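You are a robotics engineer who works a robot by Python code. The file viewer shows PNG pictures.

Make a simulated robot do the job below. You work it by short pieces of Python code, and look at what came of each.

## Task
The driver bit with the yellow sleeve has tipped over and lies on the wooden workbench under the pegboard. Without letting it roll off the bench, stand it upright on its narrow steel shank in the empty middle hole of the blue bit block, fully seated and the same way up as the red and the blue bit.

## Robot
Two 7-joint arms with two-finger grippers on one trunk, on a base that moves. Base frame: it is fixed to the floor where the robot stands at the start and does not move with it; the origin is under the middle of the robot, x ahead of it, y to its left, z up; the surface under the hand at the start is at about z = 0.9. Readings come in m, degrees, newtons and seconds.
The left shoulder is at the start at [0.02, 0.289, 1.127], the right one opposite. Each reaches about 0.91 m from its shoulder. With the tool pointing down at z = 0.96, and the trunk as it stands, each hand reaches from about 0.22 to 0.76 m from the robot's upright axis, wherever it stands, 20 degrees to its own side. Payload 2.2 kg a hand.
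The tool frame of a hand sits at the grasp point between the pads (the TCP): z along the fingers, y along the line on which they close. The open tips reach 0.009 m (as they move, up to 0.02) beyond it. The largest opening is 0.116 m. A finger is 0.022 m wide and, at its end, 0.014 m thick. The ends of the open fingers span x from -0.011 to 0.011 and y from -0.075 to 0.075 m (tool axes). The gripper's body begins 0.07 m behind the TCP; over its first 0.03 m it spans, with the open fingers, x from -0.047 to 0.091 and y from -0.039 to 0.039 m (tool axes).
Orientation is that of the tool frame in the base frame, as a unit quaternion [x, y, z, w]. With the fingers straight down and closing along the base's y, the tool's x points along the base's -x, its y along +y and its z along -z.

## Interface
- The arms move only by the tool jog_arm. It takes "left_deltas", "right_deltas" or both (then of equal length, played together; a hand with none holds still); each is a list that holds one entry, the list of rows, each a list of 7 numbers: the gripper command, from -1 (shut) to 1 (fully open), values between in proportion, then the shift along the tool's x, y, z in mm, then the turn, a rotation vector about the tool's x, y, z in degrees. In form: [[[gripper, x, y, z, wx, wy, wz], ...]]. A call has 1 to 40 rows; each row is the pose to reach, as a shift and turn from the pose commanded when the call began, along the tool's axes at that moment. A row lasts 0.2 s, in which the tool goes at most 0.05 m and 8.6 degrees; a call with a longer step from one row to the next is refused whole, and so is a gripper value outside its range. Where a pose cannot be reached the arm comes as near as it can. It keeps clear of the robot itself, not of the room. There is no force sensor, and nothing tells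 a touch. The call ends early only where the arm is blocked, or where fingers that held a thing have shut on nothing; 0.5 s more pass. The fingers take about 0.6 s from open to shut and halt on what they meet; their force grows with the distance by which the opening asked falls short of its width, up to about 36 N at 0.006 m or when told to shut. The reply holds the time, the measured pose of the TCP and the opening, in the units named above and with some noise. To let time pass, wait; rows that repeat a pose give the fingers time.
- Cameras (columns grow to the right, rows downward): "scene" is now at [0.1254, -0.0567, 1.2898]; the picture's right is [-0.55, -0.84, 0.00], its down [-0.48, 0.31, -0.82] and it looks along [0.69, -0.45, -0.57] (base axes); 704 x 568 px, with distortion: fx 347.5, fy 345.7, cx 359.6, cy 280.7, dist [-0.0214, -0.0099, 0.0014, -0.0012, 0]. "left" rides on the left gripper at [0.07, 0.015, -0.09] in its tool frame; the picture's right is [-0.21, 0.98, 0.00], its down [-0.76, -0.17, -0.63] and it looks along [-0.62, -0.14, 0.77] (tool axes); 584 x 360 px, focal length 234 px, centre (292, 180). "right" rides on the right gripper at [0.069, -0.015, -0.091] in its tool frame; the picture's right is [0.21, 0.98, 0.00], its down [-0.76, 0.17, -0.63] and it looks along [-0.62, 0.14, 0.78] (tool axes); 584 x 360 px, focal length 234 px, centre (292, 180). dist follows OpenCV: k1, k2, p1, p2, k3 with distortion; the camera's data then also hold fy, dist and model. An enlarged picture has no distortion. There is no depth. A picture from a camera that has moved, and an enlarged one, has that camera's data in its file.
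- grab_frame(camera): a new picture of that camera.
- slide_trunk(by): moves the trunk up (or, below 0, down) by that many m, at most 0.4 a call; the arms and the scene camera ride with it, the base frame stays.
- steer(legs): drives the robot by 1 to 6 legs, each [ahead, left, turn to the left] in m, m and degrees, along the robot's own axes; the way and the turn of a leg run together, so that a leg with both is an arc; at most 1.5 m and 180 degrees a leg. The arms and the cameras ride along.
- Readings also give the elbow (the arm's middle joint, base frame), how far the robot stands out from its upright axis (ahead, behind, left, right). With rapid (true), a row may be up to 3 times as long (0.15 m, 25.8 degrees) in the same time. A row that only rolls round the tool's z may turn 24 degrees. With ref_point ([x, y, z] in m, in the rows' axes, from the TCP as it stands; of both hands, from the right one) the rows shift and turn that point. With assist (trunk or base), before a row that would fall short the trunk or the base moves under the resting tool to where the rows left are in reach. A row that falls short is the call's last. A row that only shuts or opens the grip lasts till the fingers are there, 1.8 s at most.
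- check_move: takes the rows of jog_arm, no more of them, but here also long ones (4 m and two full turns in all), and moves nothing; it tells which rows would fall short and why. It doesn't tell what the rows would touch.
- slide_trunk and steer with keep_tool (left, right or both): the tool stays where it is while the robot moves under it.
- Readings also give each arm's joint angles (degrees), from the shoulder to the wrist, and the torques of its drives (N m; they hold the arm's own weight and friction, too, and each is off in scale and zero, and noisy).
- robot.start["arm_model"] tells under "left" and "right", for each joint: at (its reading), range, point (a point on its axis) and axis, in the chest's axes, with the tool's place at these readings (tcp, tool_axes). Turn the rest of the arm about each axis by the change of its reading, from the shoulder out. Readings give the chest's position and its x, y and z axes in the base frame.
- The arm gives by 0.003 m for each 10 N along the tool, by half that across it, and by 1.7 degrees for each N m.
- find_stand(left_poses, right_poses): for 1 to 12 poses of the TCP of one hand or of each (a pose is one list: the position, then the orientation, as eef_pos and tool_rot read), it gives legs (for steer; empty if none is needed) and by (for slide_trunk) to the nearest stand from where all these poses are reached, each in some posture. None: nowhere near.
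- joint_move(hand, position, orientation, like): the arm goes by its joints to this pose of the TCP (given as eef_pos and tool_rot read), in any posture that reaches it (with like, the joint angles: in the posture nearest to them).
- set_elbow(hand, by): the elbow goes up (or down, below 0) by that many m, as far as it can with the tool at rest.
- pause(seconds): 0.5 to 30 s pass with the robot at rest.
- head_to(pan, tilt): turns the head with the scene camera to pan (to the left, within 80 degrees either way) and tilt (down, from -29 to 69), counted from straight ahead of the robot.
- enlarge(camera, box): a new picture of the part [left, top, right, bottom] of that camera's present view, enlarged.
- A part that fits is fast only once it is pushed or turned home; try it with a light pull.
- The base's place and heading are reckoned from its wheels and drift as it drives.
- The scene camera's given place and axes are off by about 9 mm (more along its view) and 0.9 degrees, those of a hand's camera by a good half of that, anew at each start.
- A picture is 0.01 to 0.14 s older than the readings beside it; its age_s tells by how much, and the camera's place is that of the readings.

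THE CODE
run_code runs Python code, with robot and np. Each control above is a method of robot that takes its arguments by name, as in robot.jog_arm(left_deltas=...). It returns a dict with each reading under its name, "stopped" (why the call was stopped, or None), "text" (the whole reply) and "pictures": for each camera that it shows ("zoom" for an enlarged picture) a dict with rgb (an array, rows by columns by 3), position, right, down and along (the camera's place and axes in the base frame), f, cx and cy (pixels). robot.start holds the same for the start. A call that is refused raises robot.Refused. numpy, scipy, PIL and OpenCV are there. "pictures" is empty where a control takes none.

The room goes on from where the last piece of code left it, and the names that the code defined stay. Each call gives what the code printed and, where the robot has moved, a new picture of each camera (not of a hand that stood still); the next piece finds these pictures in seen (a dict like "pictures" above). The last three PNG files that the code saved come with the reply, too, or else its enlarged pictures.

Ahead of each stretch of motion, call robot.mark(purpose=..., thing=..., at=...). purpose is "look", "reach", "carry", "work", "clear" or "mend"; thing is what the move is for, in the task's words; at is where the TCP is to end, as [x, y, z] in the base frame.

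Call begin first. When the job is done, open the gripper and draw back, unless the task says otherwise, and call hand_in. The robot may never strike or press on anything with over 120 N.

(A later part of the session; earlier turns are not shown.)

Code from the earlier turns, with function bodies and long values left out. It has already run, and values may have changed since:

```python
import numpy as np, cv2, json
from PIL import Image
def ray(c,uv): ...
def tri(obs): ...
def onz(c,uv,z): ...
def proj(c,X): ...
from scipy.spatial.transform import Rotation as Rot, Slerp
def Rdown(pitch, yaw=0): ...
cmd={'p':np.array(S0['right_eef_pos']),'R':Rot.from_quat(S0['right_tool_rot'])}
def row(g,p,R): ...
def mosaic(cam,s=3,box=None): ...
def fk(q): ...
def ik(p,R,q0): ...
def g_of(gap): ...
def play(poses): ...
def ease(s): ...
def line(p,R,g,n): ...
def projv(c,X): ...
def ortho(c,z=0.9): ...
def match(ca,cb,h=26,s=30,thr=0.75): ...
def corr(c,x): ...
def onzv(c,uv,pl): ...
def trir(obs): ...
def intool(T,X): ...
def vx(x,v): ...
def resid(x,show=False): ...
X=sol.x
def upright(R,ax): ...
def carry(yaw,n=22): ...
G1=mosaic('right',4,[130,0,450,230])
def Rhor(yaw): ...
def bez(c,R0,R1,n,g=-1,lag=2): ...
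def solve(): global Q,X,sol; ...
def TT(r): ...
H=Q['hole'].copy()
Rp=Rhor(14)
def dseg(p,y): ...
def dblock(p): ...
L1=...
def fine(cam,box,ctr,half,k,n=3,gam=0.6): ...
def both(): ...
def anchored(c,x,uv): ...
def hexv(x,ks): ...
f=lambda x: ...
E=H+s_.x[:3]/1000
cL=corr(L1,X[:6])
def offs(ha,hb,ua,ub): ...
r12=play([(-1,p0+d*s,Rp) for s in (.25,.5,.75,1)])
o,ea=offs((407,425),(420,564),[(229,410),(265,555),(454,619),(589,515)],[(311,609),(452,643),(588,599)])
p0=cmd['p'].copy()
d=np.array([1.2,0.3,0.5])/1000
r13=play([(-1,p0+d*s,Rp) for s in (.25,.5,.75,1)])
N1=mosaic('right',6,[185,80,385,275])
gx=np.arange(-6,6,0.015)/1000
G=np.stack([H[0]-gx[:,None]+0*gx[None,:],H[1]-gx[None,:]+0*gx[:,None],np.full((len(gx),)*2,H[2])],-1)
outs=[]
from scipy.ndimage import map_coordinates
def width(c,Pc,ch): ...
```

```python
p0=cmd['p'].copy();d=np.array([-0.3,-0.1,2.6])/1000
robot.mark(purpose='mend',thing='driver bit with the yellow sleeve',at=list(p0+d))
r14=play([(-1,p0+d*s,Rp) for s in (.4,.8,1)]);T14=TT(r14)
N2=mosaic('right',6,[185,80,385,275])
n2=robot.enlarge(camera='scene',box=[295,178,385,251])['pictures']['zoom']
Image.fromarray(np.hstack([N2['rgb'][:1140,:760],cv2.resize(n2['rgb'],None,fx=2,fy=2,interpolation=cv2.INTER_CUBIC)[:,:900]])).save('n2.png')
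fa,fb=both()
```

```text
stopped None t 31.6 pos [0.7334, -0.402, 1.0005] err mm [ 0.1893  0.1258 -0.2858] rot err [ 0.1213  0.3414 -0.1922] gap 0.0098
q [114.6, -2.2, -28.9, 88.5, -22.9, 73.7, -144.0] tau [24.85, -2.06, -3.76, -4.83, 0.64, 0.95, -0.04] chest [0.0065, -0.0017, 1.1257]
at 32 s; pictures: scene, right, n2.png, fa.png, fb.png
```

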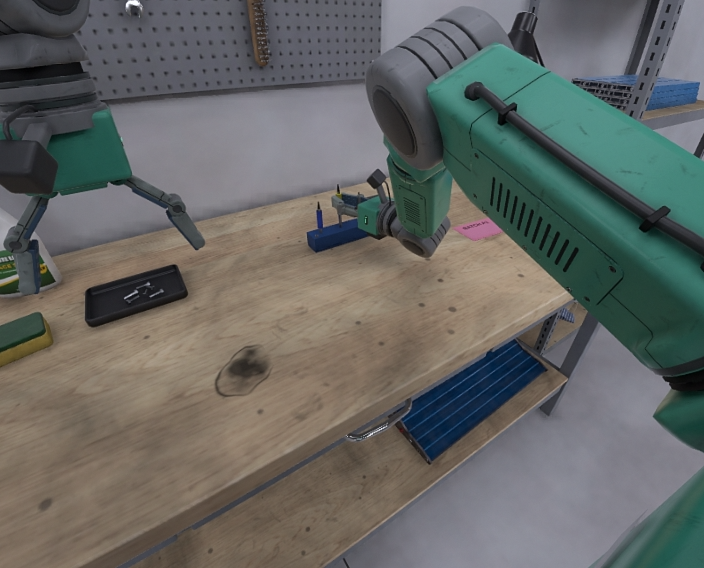

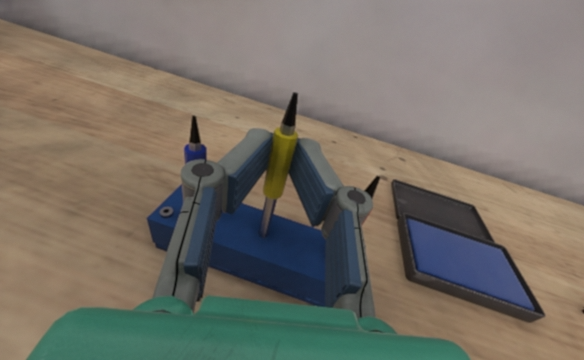

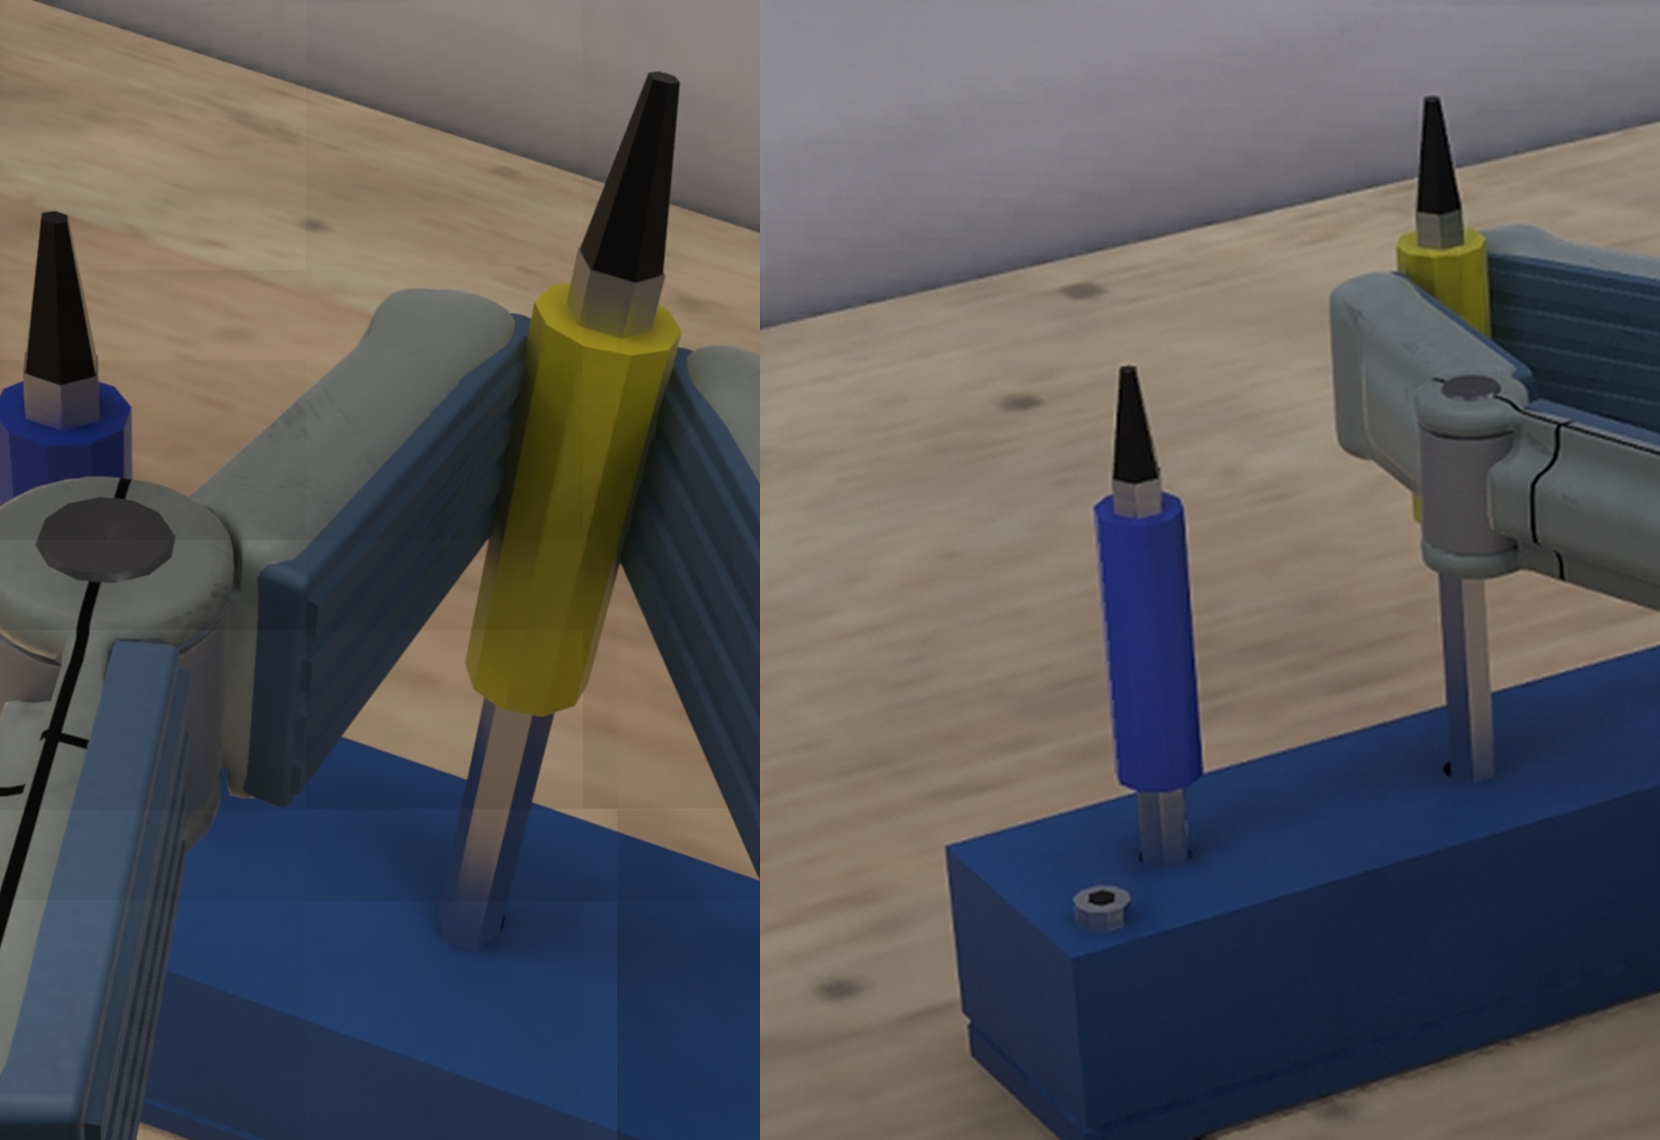

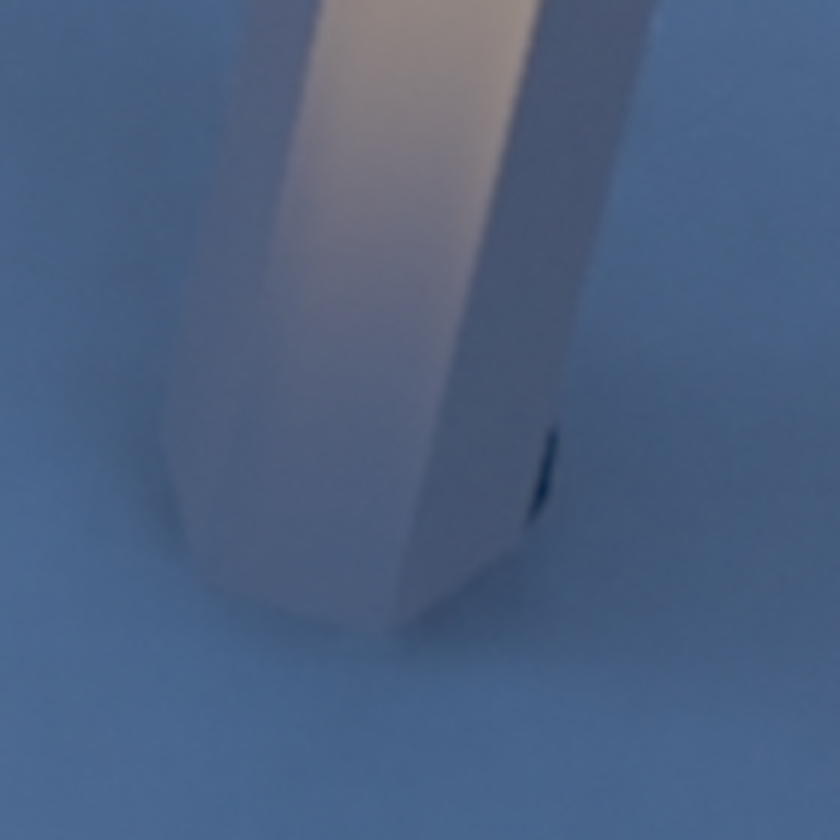

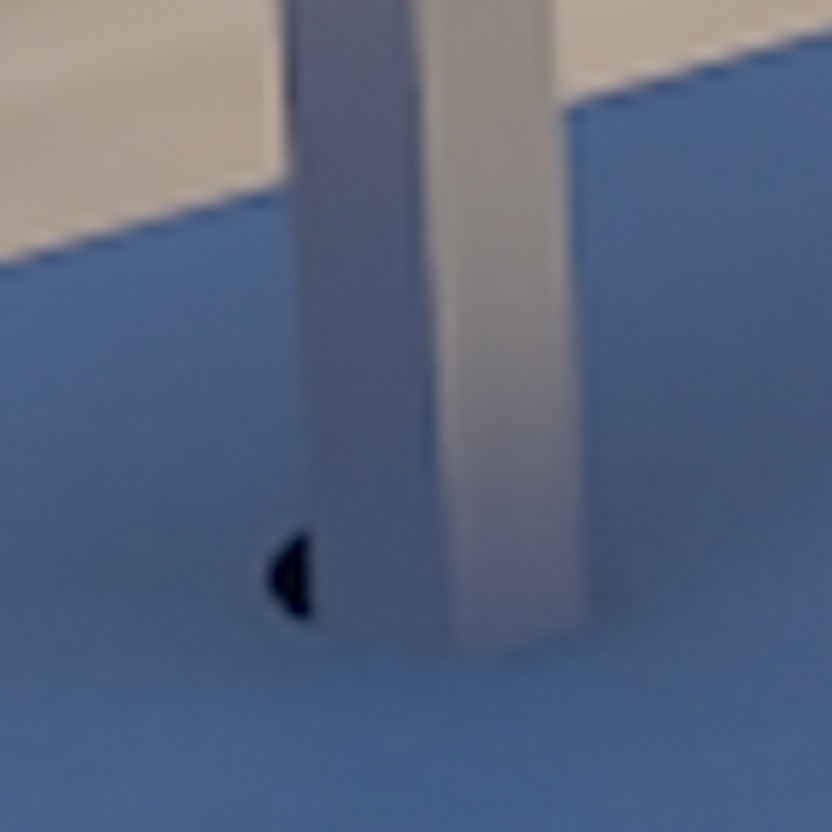

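```python
o,ea=offs((366,432),(425,572),[(160,437),(197,582),(386,646),(521,541)],[(315,621),(456,655),(591,611)])
cN=corr(N2,X[:6]);cN['position']=cN['position']+ea;_,eb=anchored(fb,X[6:12],(425,572));cn=corr(n2,X[6:12]);cn['position']=cn['position']+eb
tip,e=trir([(cN,(663,78)),(cn,((1431.5-760)/2,49.5))]);lean=(tip-H)*1000-o;print('lean mm per 100',lean)
p0=cmd['p'].copy();d=np.array([-o[0]*0.85,-o[1]*0.85,0.1])/1000
robot.mark(purpose='work',thing='driver bit with the yellow sleeve',at=list(p0+d))
r15=play([(-1,p0+d*s,Rp) for s in (.35,.7,1)]);T15=TT(r15)
fa,fb=both()
```

```text
[-0.9221 -1.1486 -0.8312] [-1.5661  0.0455  0.3009  3.7093 92.1437] [ -1. -12.   1.  -0.  -5.  -6.  -0.  -1.   8.   7.   7.   2.   6.   5.]
lean mm per 100 [ 2.6325  0.8819 99.6281]
stopped None t 32.4 pos [0.7342, -0.4029, 1.0] err mm [-0.3419 -0.7356 -0.8858] rot err [ 0.0409  0.3316 -0.2726] gap 0.0098
q [114.5, -2.2, -28.9, 88.2, -22.9, 73.5, -143.9] tau [24.2, -1.44, -3.64, -5.28, 0.62, 1.16, 0.0] chest [0.0066, -0.0017, 1.1258]
at 32 s; pictures: scene, fa.png, fb.png
```

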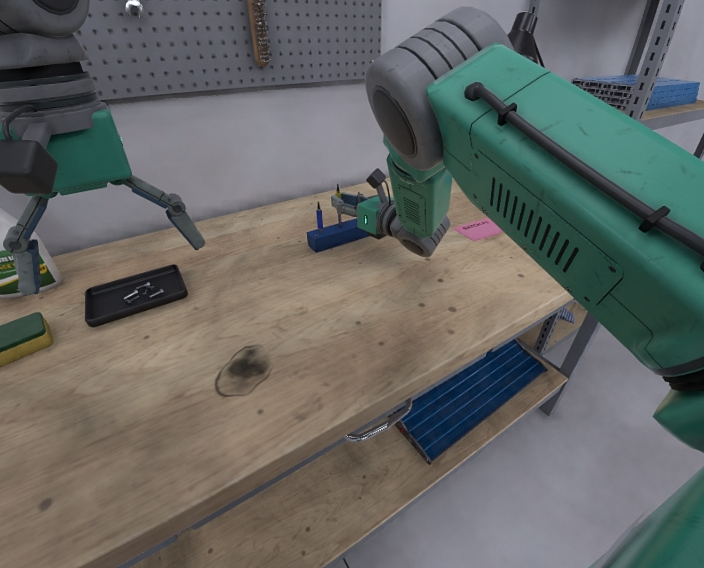

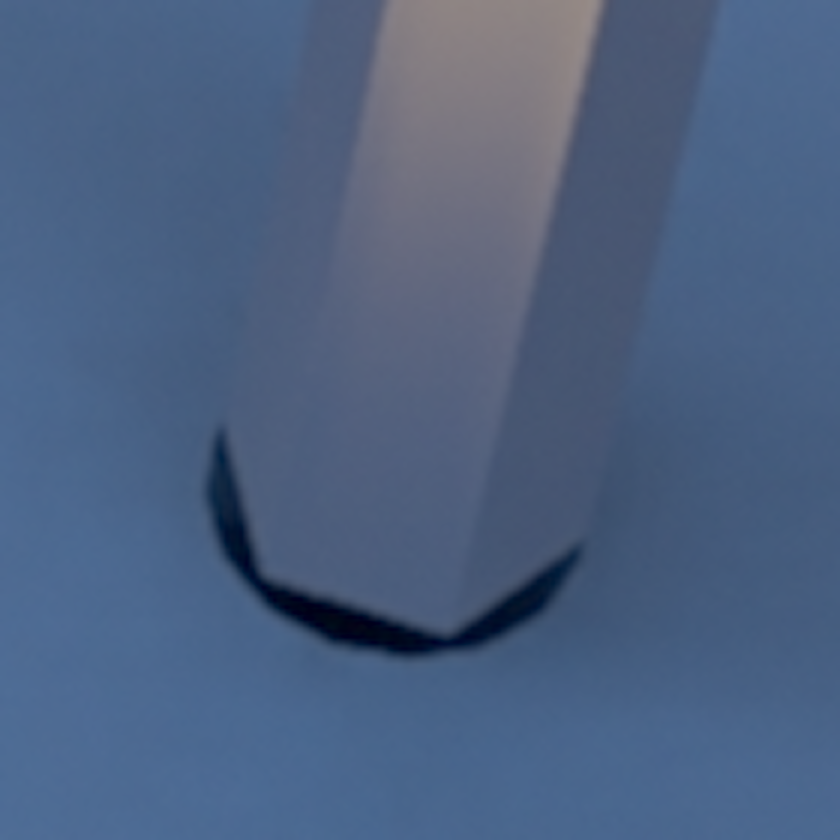

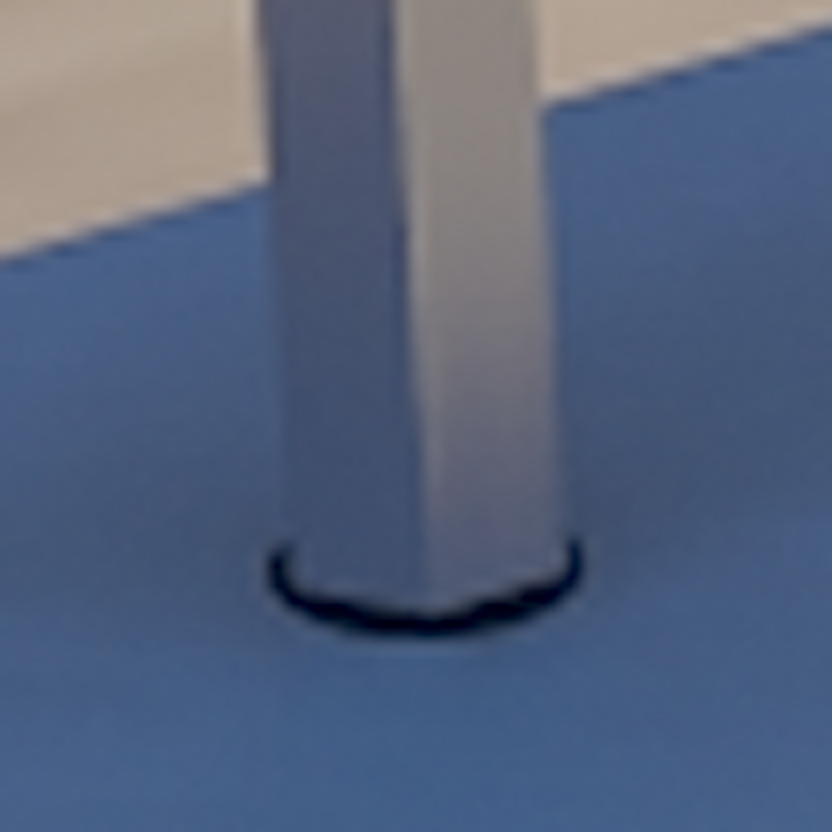

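```python
o,ea=offs((395,502),(425,567),[(223,431),(259,576),(448,640),(583,536)],[(292,580),(433,614),(568,570)])
p0=cmd['p'].copy();d=np.array([0.0,0.1,0])/1000
robot.mark(purpose='work',thing='driver bit with the yellow sleeve',at=list(p0+d-[0,0,0.003]))
r16=play([(-1,p0+d-[0,0,z/1000],Rp) for z in (.5,1.2,2,3)]);T16=TT(r16)
fa,fb=both()
```

```text
[-0.131  -0.1694 -0.1169] [ 0.0184 -0.0486  0.6587  3.6762 92.6374] [-2. -6.  3.  6. -2. -1.  1.  2.  2.  2.  0. -3. -3. -0.]
stopped None t 33.4 pos [0.7349, -0.4022, 1.0008] err mm [ 0.3581 -0.1356  2.9142] rot err [ 0.0804  0.0099 -0.2726] gap 0.0098
q [114.2, -2.1, -28.9, 87.9, -22.6, 73.7, -144.1] tau [21.14, -1.24, -2.82, -4.06, 0.24, 0.49, -0.01] chest [0.0063, -0.0015, 1.1258]
at 33 s; pictures: scene, right, fa.png, fb.png
```

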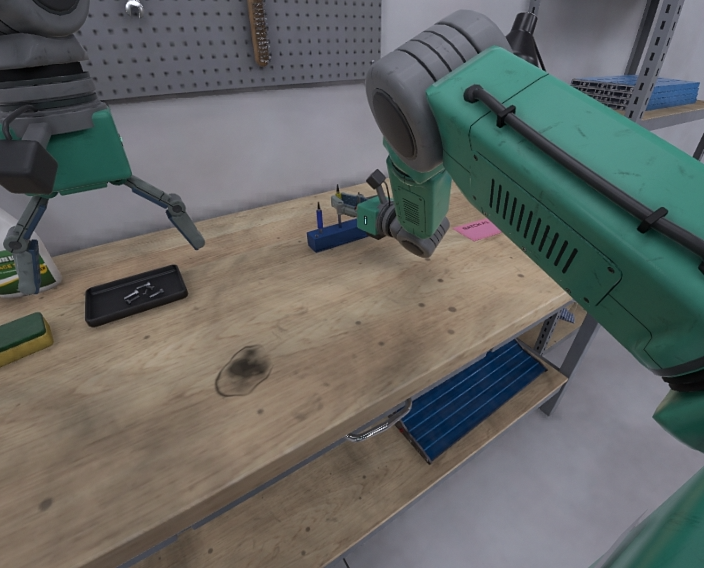

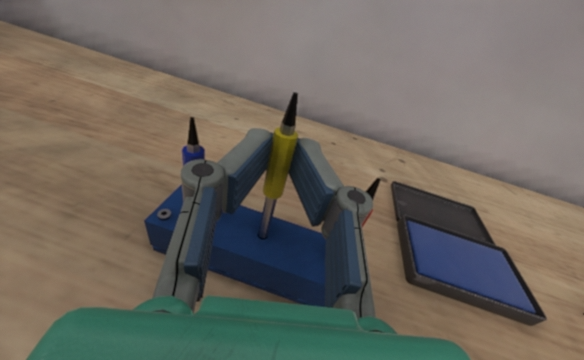

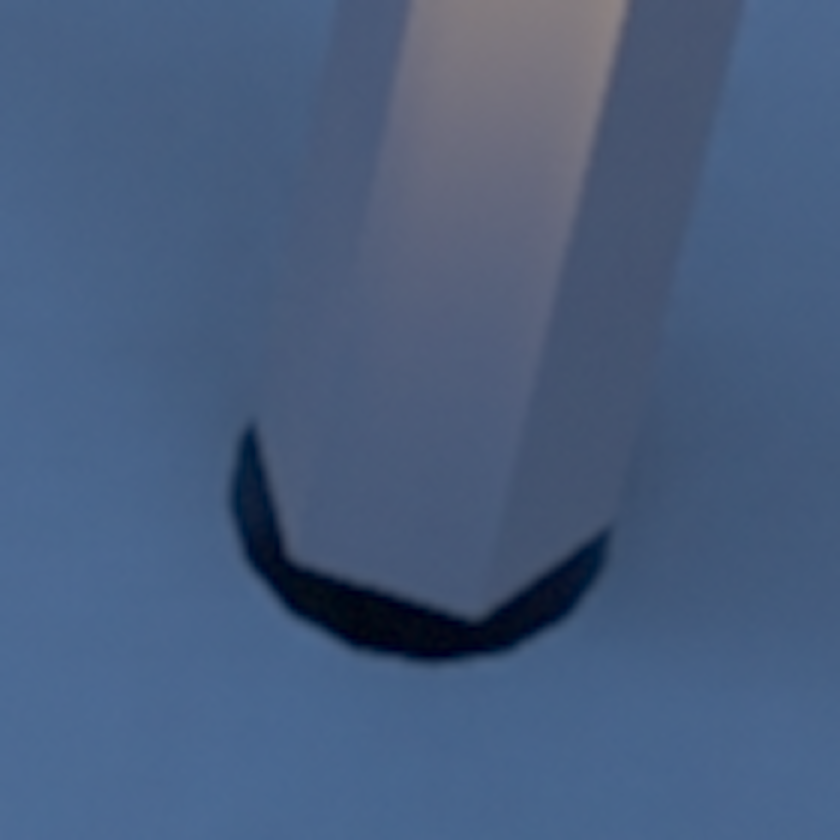

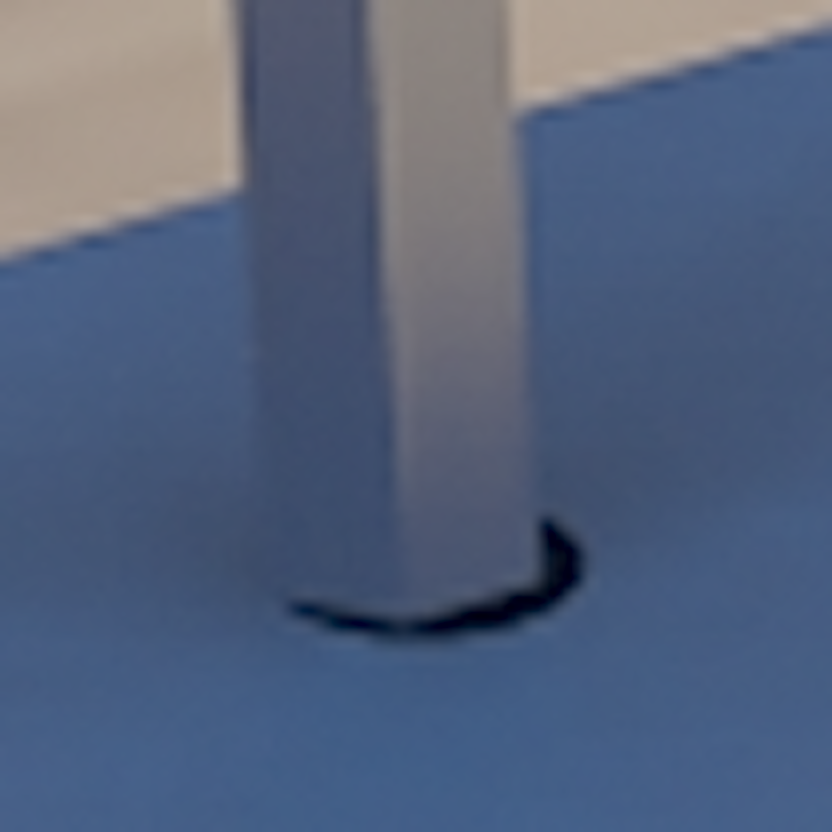

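```python
o,ea=offs((418,507),(425,567),[(251,415),(287,560),(477,623),(611,520)],[(265,578),(406,612),(541,568)])
p0=cmd['p'].copy();d=np.array([0.1,-0.1,2.8])/1000
robot.mark(purpose='mend',thing='driver bit with the yellow sleeve',at=list(p0+d))
r17=play([(-1,p0+d*s,Rp) for s in (.4,.8,1)]);T17=TT(r17)
fa,fb=both()
```

```text
[-0.2134  0.3765 -0.1172] [ 0.8266  0.0918  0.3431  3.7008 92.3112] [ -2. -10.   2.   2.  -4.  -3.   0.  -0.   5.   5.   4.   0.   2.   3.]
stopped None t 34.3 pos [0.7349, -0.4027, 1.0009] err mm [ 0.2581 -0.5356  0.2142] rot err [ 0.1213  0.3414 -0.1922] gap 0.0098
q [114.4, -2.2, -29.0, 88.0, -22.9, 73.4, -143.7] tau [25.15, -1.07, -3.86, -5.25, 0.62, 1.11, -0.08] chest [0.0065, -0.0016, 1.1258]
at 34 s; pictures: scene, right, fa.png, fb.png
```

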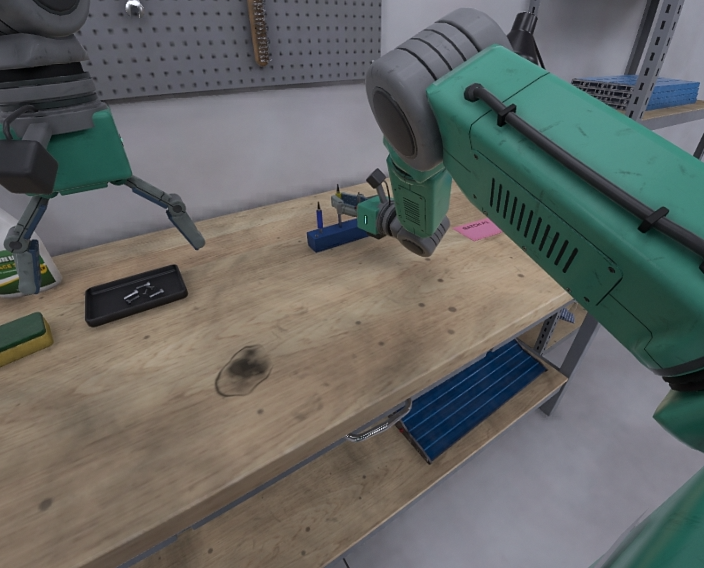

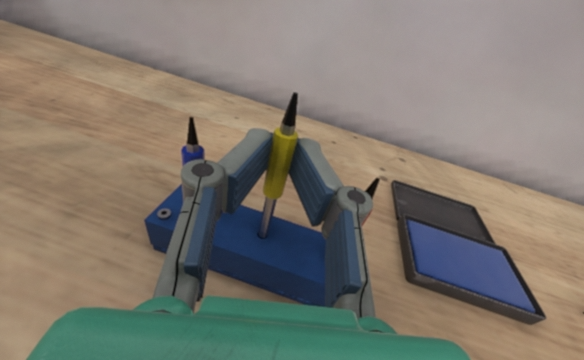

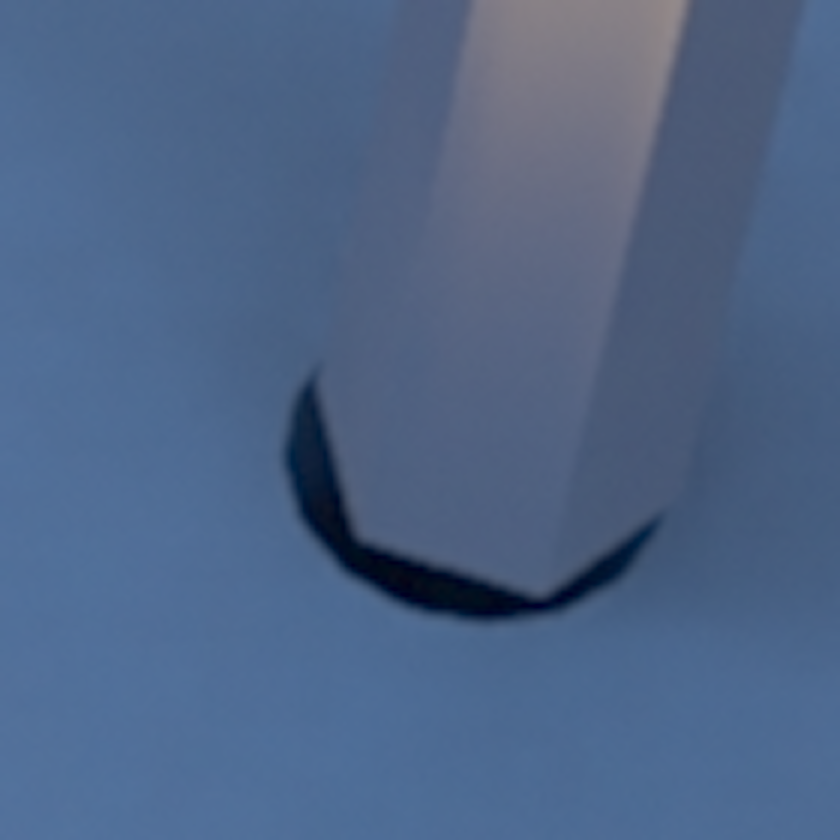

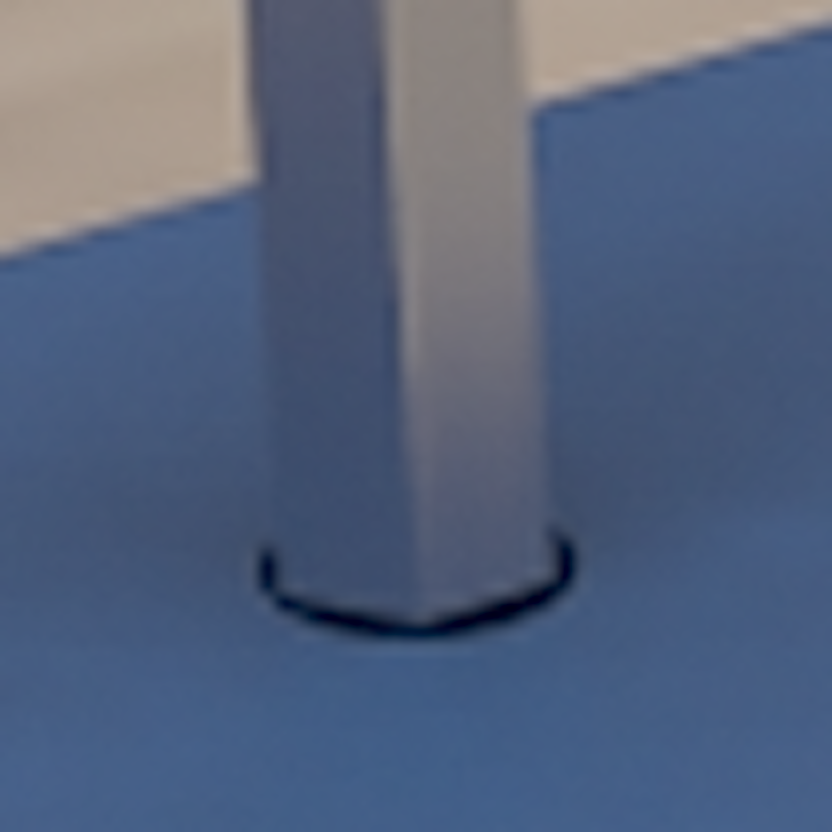

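```python
o,ea=offs((472,465),(418,567),[(318,393),(354,538),(543,602),(678,498)],[(277,590),(418,624),(553,580)])
q=np.array(r17['right_joint angles']);sh=fk(q)[2][0]
p0=cmd['p'].copy();d=np.array([-0.25,0.2,0])/1000
def arc(mm):
    r=Rot.from_rotvec([0,mm/1000/0.725,0]);return (-1,r.apply(p0+d-sh)+sh,r*Rp)
poses=[arc(m) for m in (0,0.5,1.2,2.0,2.6)]
robot.mark(purpose='work',thing='driver bit with the yellow sleeve',at=list(poses[-1][1]))
r18=play(poses);T18=TT(r18)
fa,fb=both()
```

```text
[-1.1302  1.0034 -0.7199] [ 0.6965 -0.2724  0.0181  3.6912 92.4787] [-1. -8.  2.  4. -3. -2.  0.  1.  4.  4.  2. -1. -0.  1.]
stopped None t 35.8 pos [0.7341, -0.4032, 0.9996] err mm [ 0.165  -1.2356  1.4756] rot err [ 0.0602 -0.0347 -0.2727] gap 0.0098
q [114.3, -2.3, -29.0, 88.2, -22.6, 73.8, -144.1] tau [24.1, -1.03, -3.79, -4.7, 0.71, 1.29, -0.07] chest [0.0067, -0.0018, 1.1258]
at 36 s; pictures: scene, right, fa.png, fb.png
```

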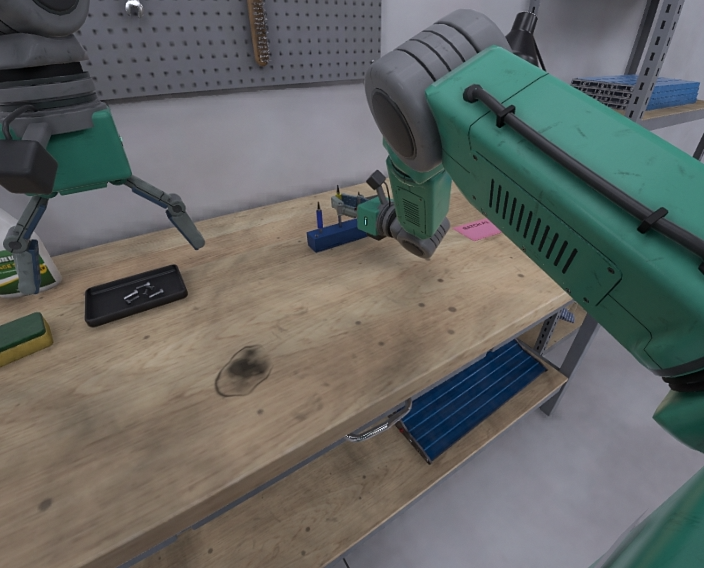

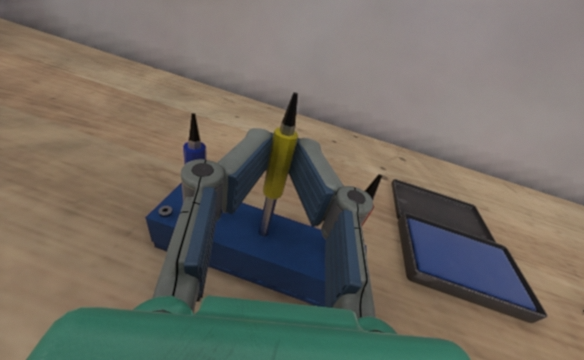

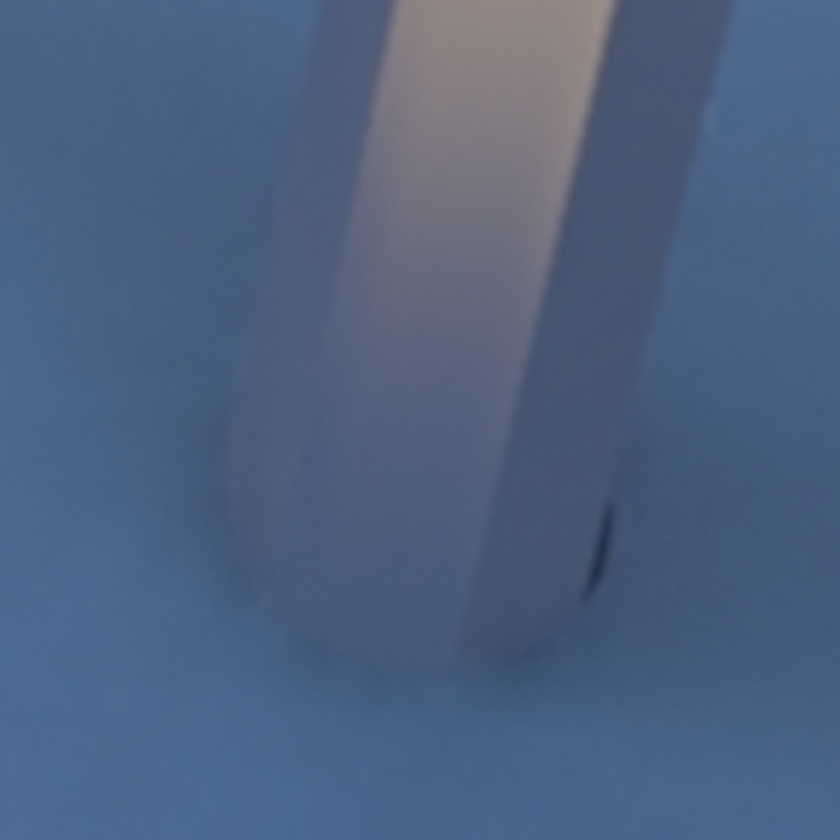

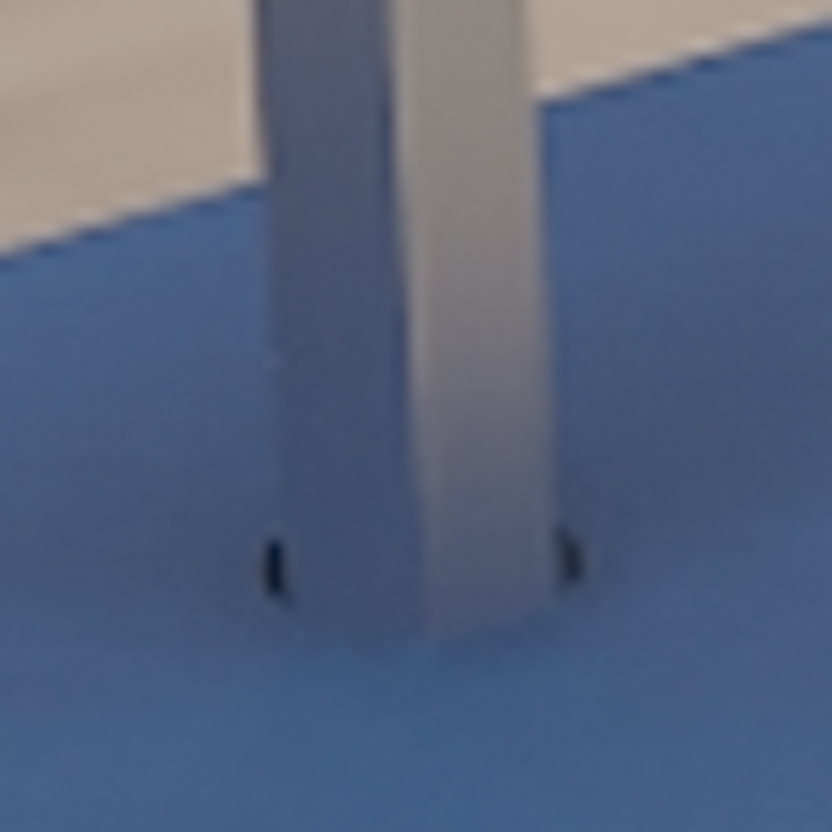

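```python
w=robot.enlarge(camera='scene',box=[340,175,470,280])['pictures']['zoom'];cw=corr(w,X[6:12])
q=np.array(r18['right_joint angles']);p_,R_,pts_=fk(q);off=T18[0]-p_
wc=pts_[5]+off;a6=np.cross(pts_[5]-pts_[4],p_-pts_[5]);a6/=np.linalg.norm(a6);print(wc,a6)
b1_=np.cross(a6,[0,0,1]);b1_/=np.linalg.norm(b1_);b2_=np.cross(a6,b1_)
im=w['rgb'].copy();low=9
for s in (-0.042,0.042):
    ring=np.array([wc+a6*s+0.043*(np.cos(t)*b1_+np.sin(t)*b2_) for t in np.linspace(0,6.29,50)]);low=min(low,ring[:,2].min())
    cv2.polylines(im,[projv(cw,ring).astype(np.int32)],True,(255,0,0),1)
print(low);Image.fromarray(im).save('w.png')
```

```text
[ 0.5324 -0.4525  0.9993] [ 0.1911 -0.7853  0.5889]
0.939850215590944
at 36 s; pictures: w.png
```

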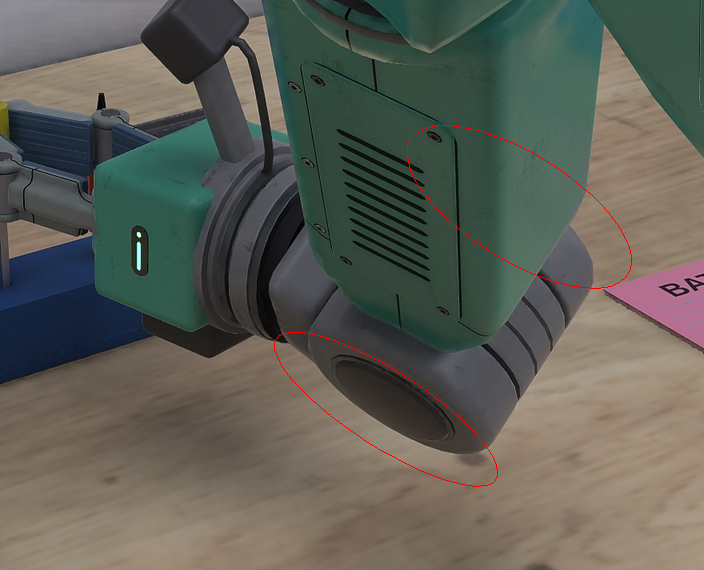

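```python
pin,Rin=cmd['p'].copy(),cmd['R'];Bend2=np.array([-0.0662,0.0002,0.0123]);end0=pin+Rin.apply(Bend2)
axl=np.cross(lean/np.linalg.norm(lean),[0,0,1]);axl/=np.linalg.norm(axl)
def ins(mm):
    s=min(1,mm/14);R=Rot.from_rotvec(axl*np.radians(1.4*s))*Rin
    return (-1,end0+np.array([-0.2*s,0,-mm])/1000-R.apply(Bend2),R)
poses=[ins(m) for m in (1,2.5,4.5,7,10,13,16,19,21,22)]
robot.mark(purpose='work',thing='driver bit with the yellow sleeve',at=list(poses[-1][1]))
r19=play(poses);T19=TT(r19)
def look():
    a=mosaic('right',4,[150,60,430,270]);b=robot.enlarge(camera='scene',box=[295,185,385,258])['pictures']['zoom']
    Image.fromarray(a['rgb']).save('oa.png');Image.fromarray(b['rgb']).resize((1408,1140),Image.BICUBIC).save('ob.png');return a,b
oa,ob=look()
```

```text
stopped None t 37.9 pos [0.7319, -0.4039, 0.9773] err mm [-0.3038 -1.4226  1.4891] rot err [-0.0609  0.0272 -0.4348] gap 0.0098
q [111.0, -1.4, -28.2, 86.7, -20.6, 76.3, -145.8] tau [24.85, -0.59, -3.6, -5.16, 0.77, 1.18, -0.06] chest [0.0066, -0.0017, 1.1258]
at 38 s; pictures: scene, right, oa.png, ob.png
```

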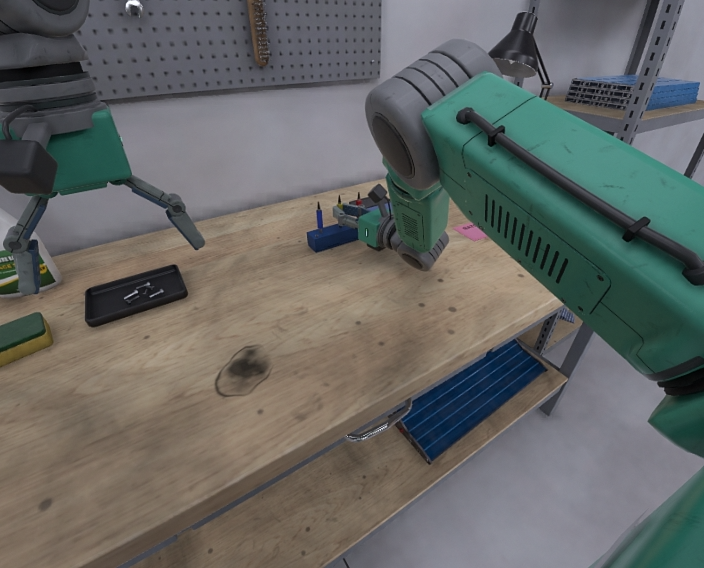

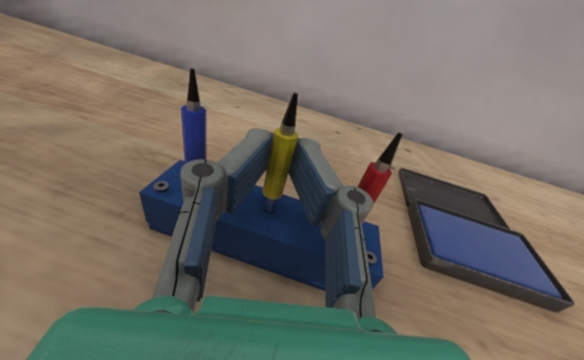

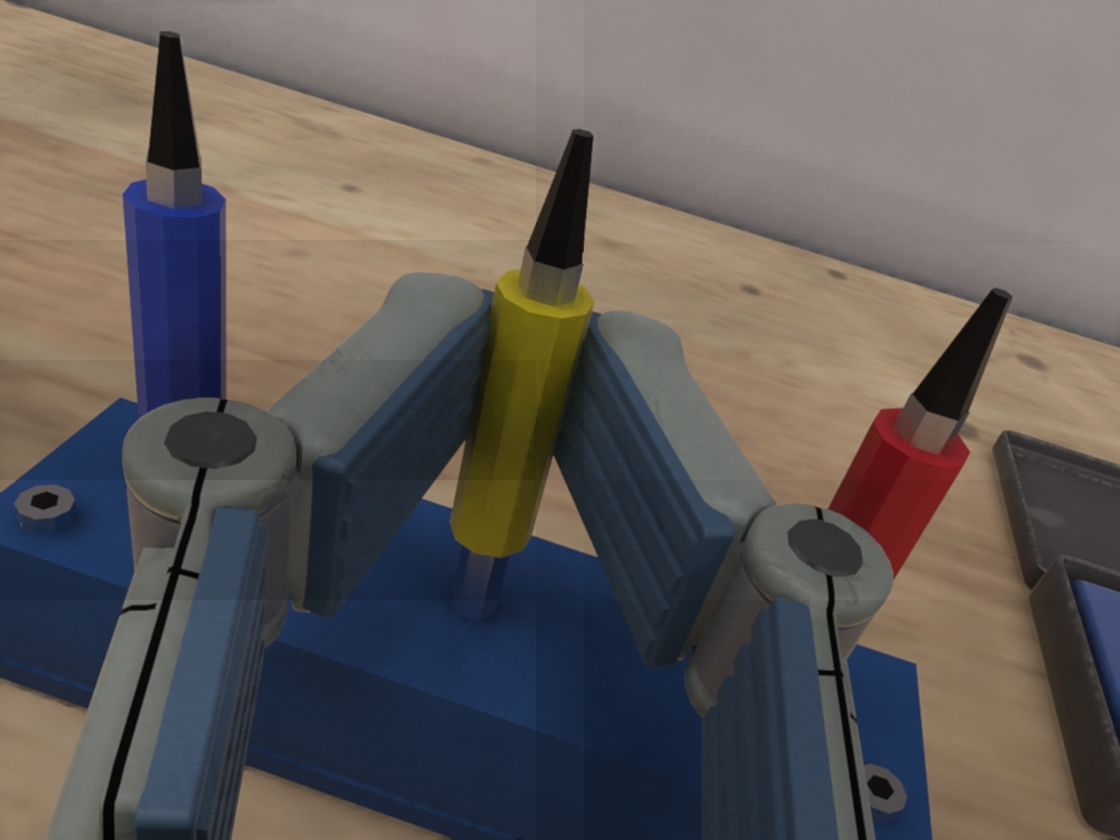

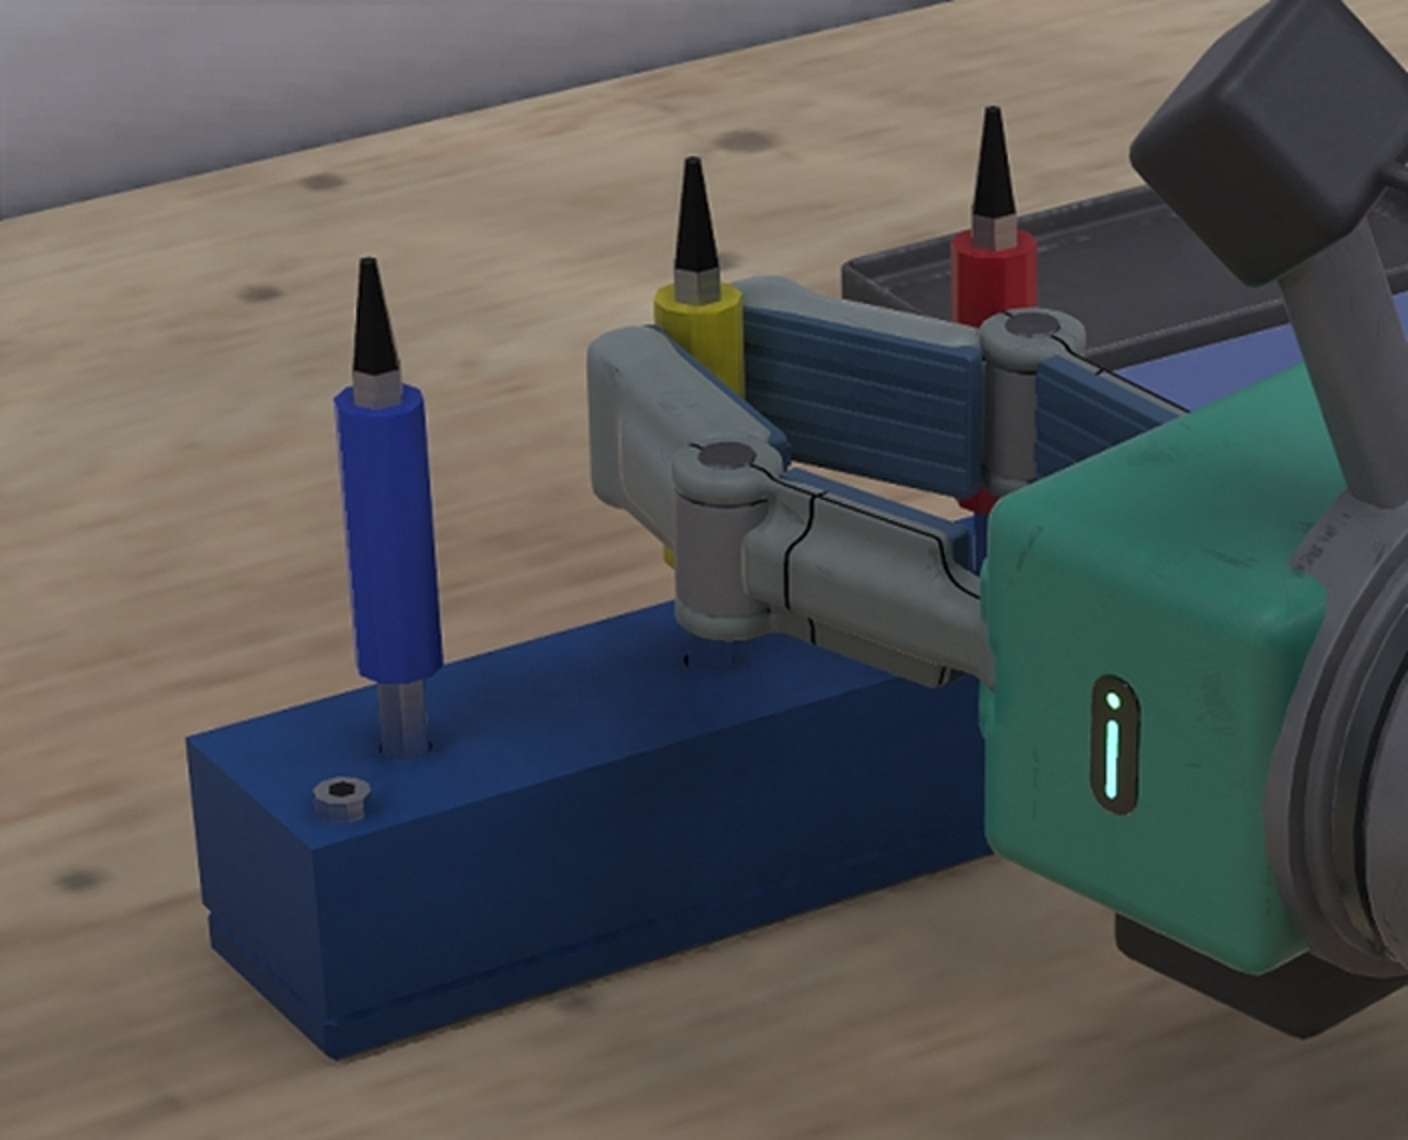

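```python
def tips(a,b,ua,ub):
    t=[trir([(corr(a,X[:6]),x),(corr(b,X[6:12]),np.array(y)/2)])[0] for x,y in zip(ua,ub)]
    rel=(t[1]-(t[0]+t[2])/2)*1000;print(t,'yellow tip vs neighbours, mm',rel);return rel
rel=tips(oa,ob,[(169.5,35),(582,133),(1001,293)],[(367,260),(692.5,159),(992.5,109)])
p0=cmd['p'].copy();Rs=cmd['R'];d=np.array([0.2,0.1,-(min(rel[2],5)+2.0)])/1000
robot.mark(purpose='work',thing='driver bit with the yellow sleeve',at=list(p0+d))
r20=play([(-1,p0+d*s,Rs) for s in (.3,.6,.85,1)]);T20=TT(r20)
oa,ob=look()
```

```text
[array([ 0.7444, -0.3495,  1.0079]), array([ 0.7429, -0.3992,  1.0117]), array([ 0.7414, -0.4473,  1.0092])] yellow tip vs neighbours, mm [ 0.023  -0.826   3.1562]
stopped None t 39.0 pos [0.7328, -0.4035, 0.9734] err mm [ 0.3962 -1.1226  2.7453] rot err [-0.023  -0.2949 -0.2748] gap 0.0098
q [110.4, -1.3, -28.1, 86.3, -20.2, 76.6, -146.1] tau [21.28, -0.64, -3.52, -3.3, 0.21, 0.49, -0.04] chest [0.0063, -0.0015, 1.1258]
at 39 s; pictures: scene, right, oa.png, ob.png
```

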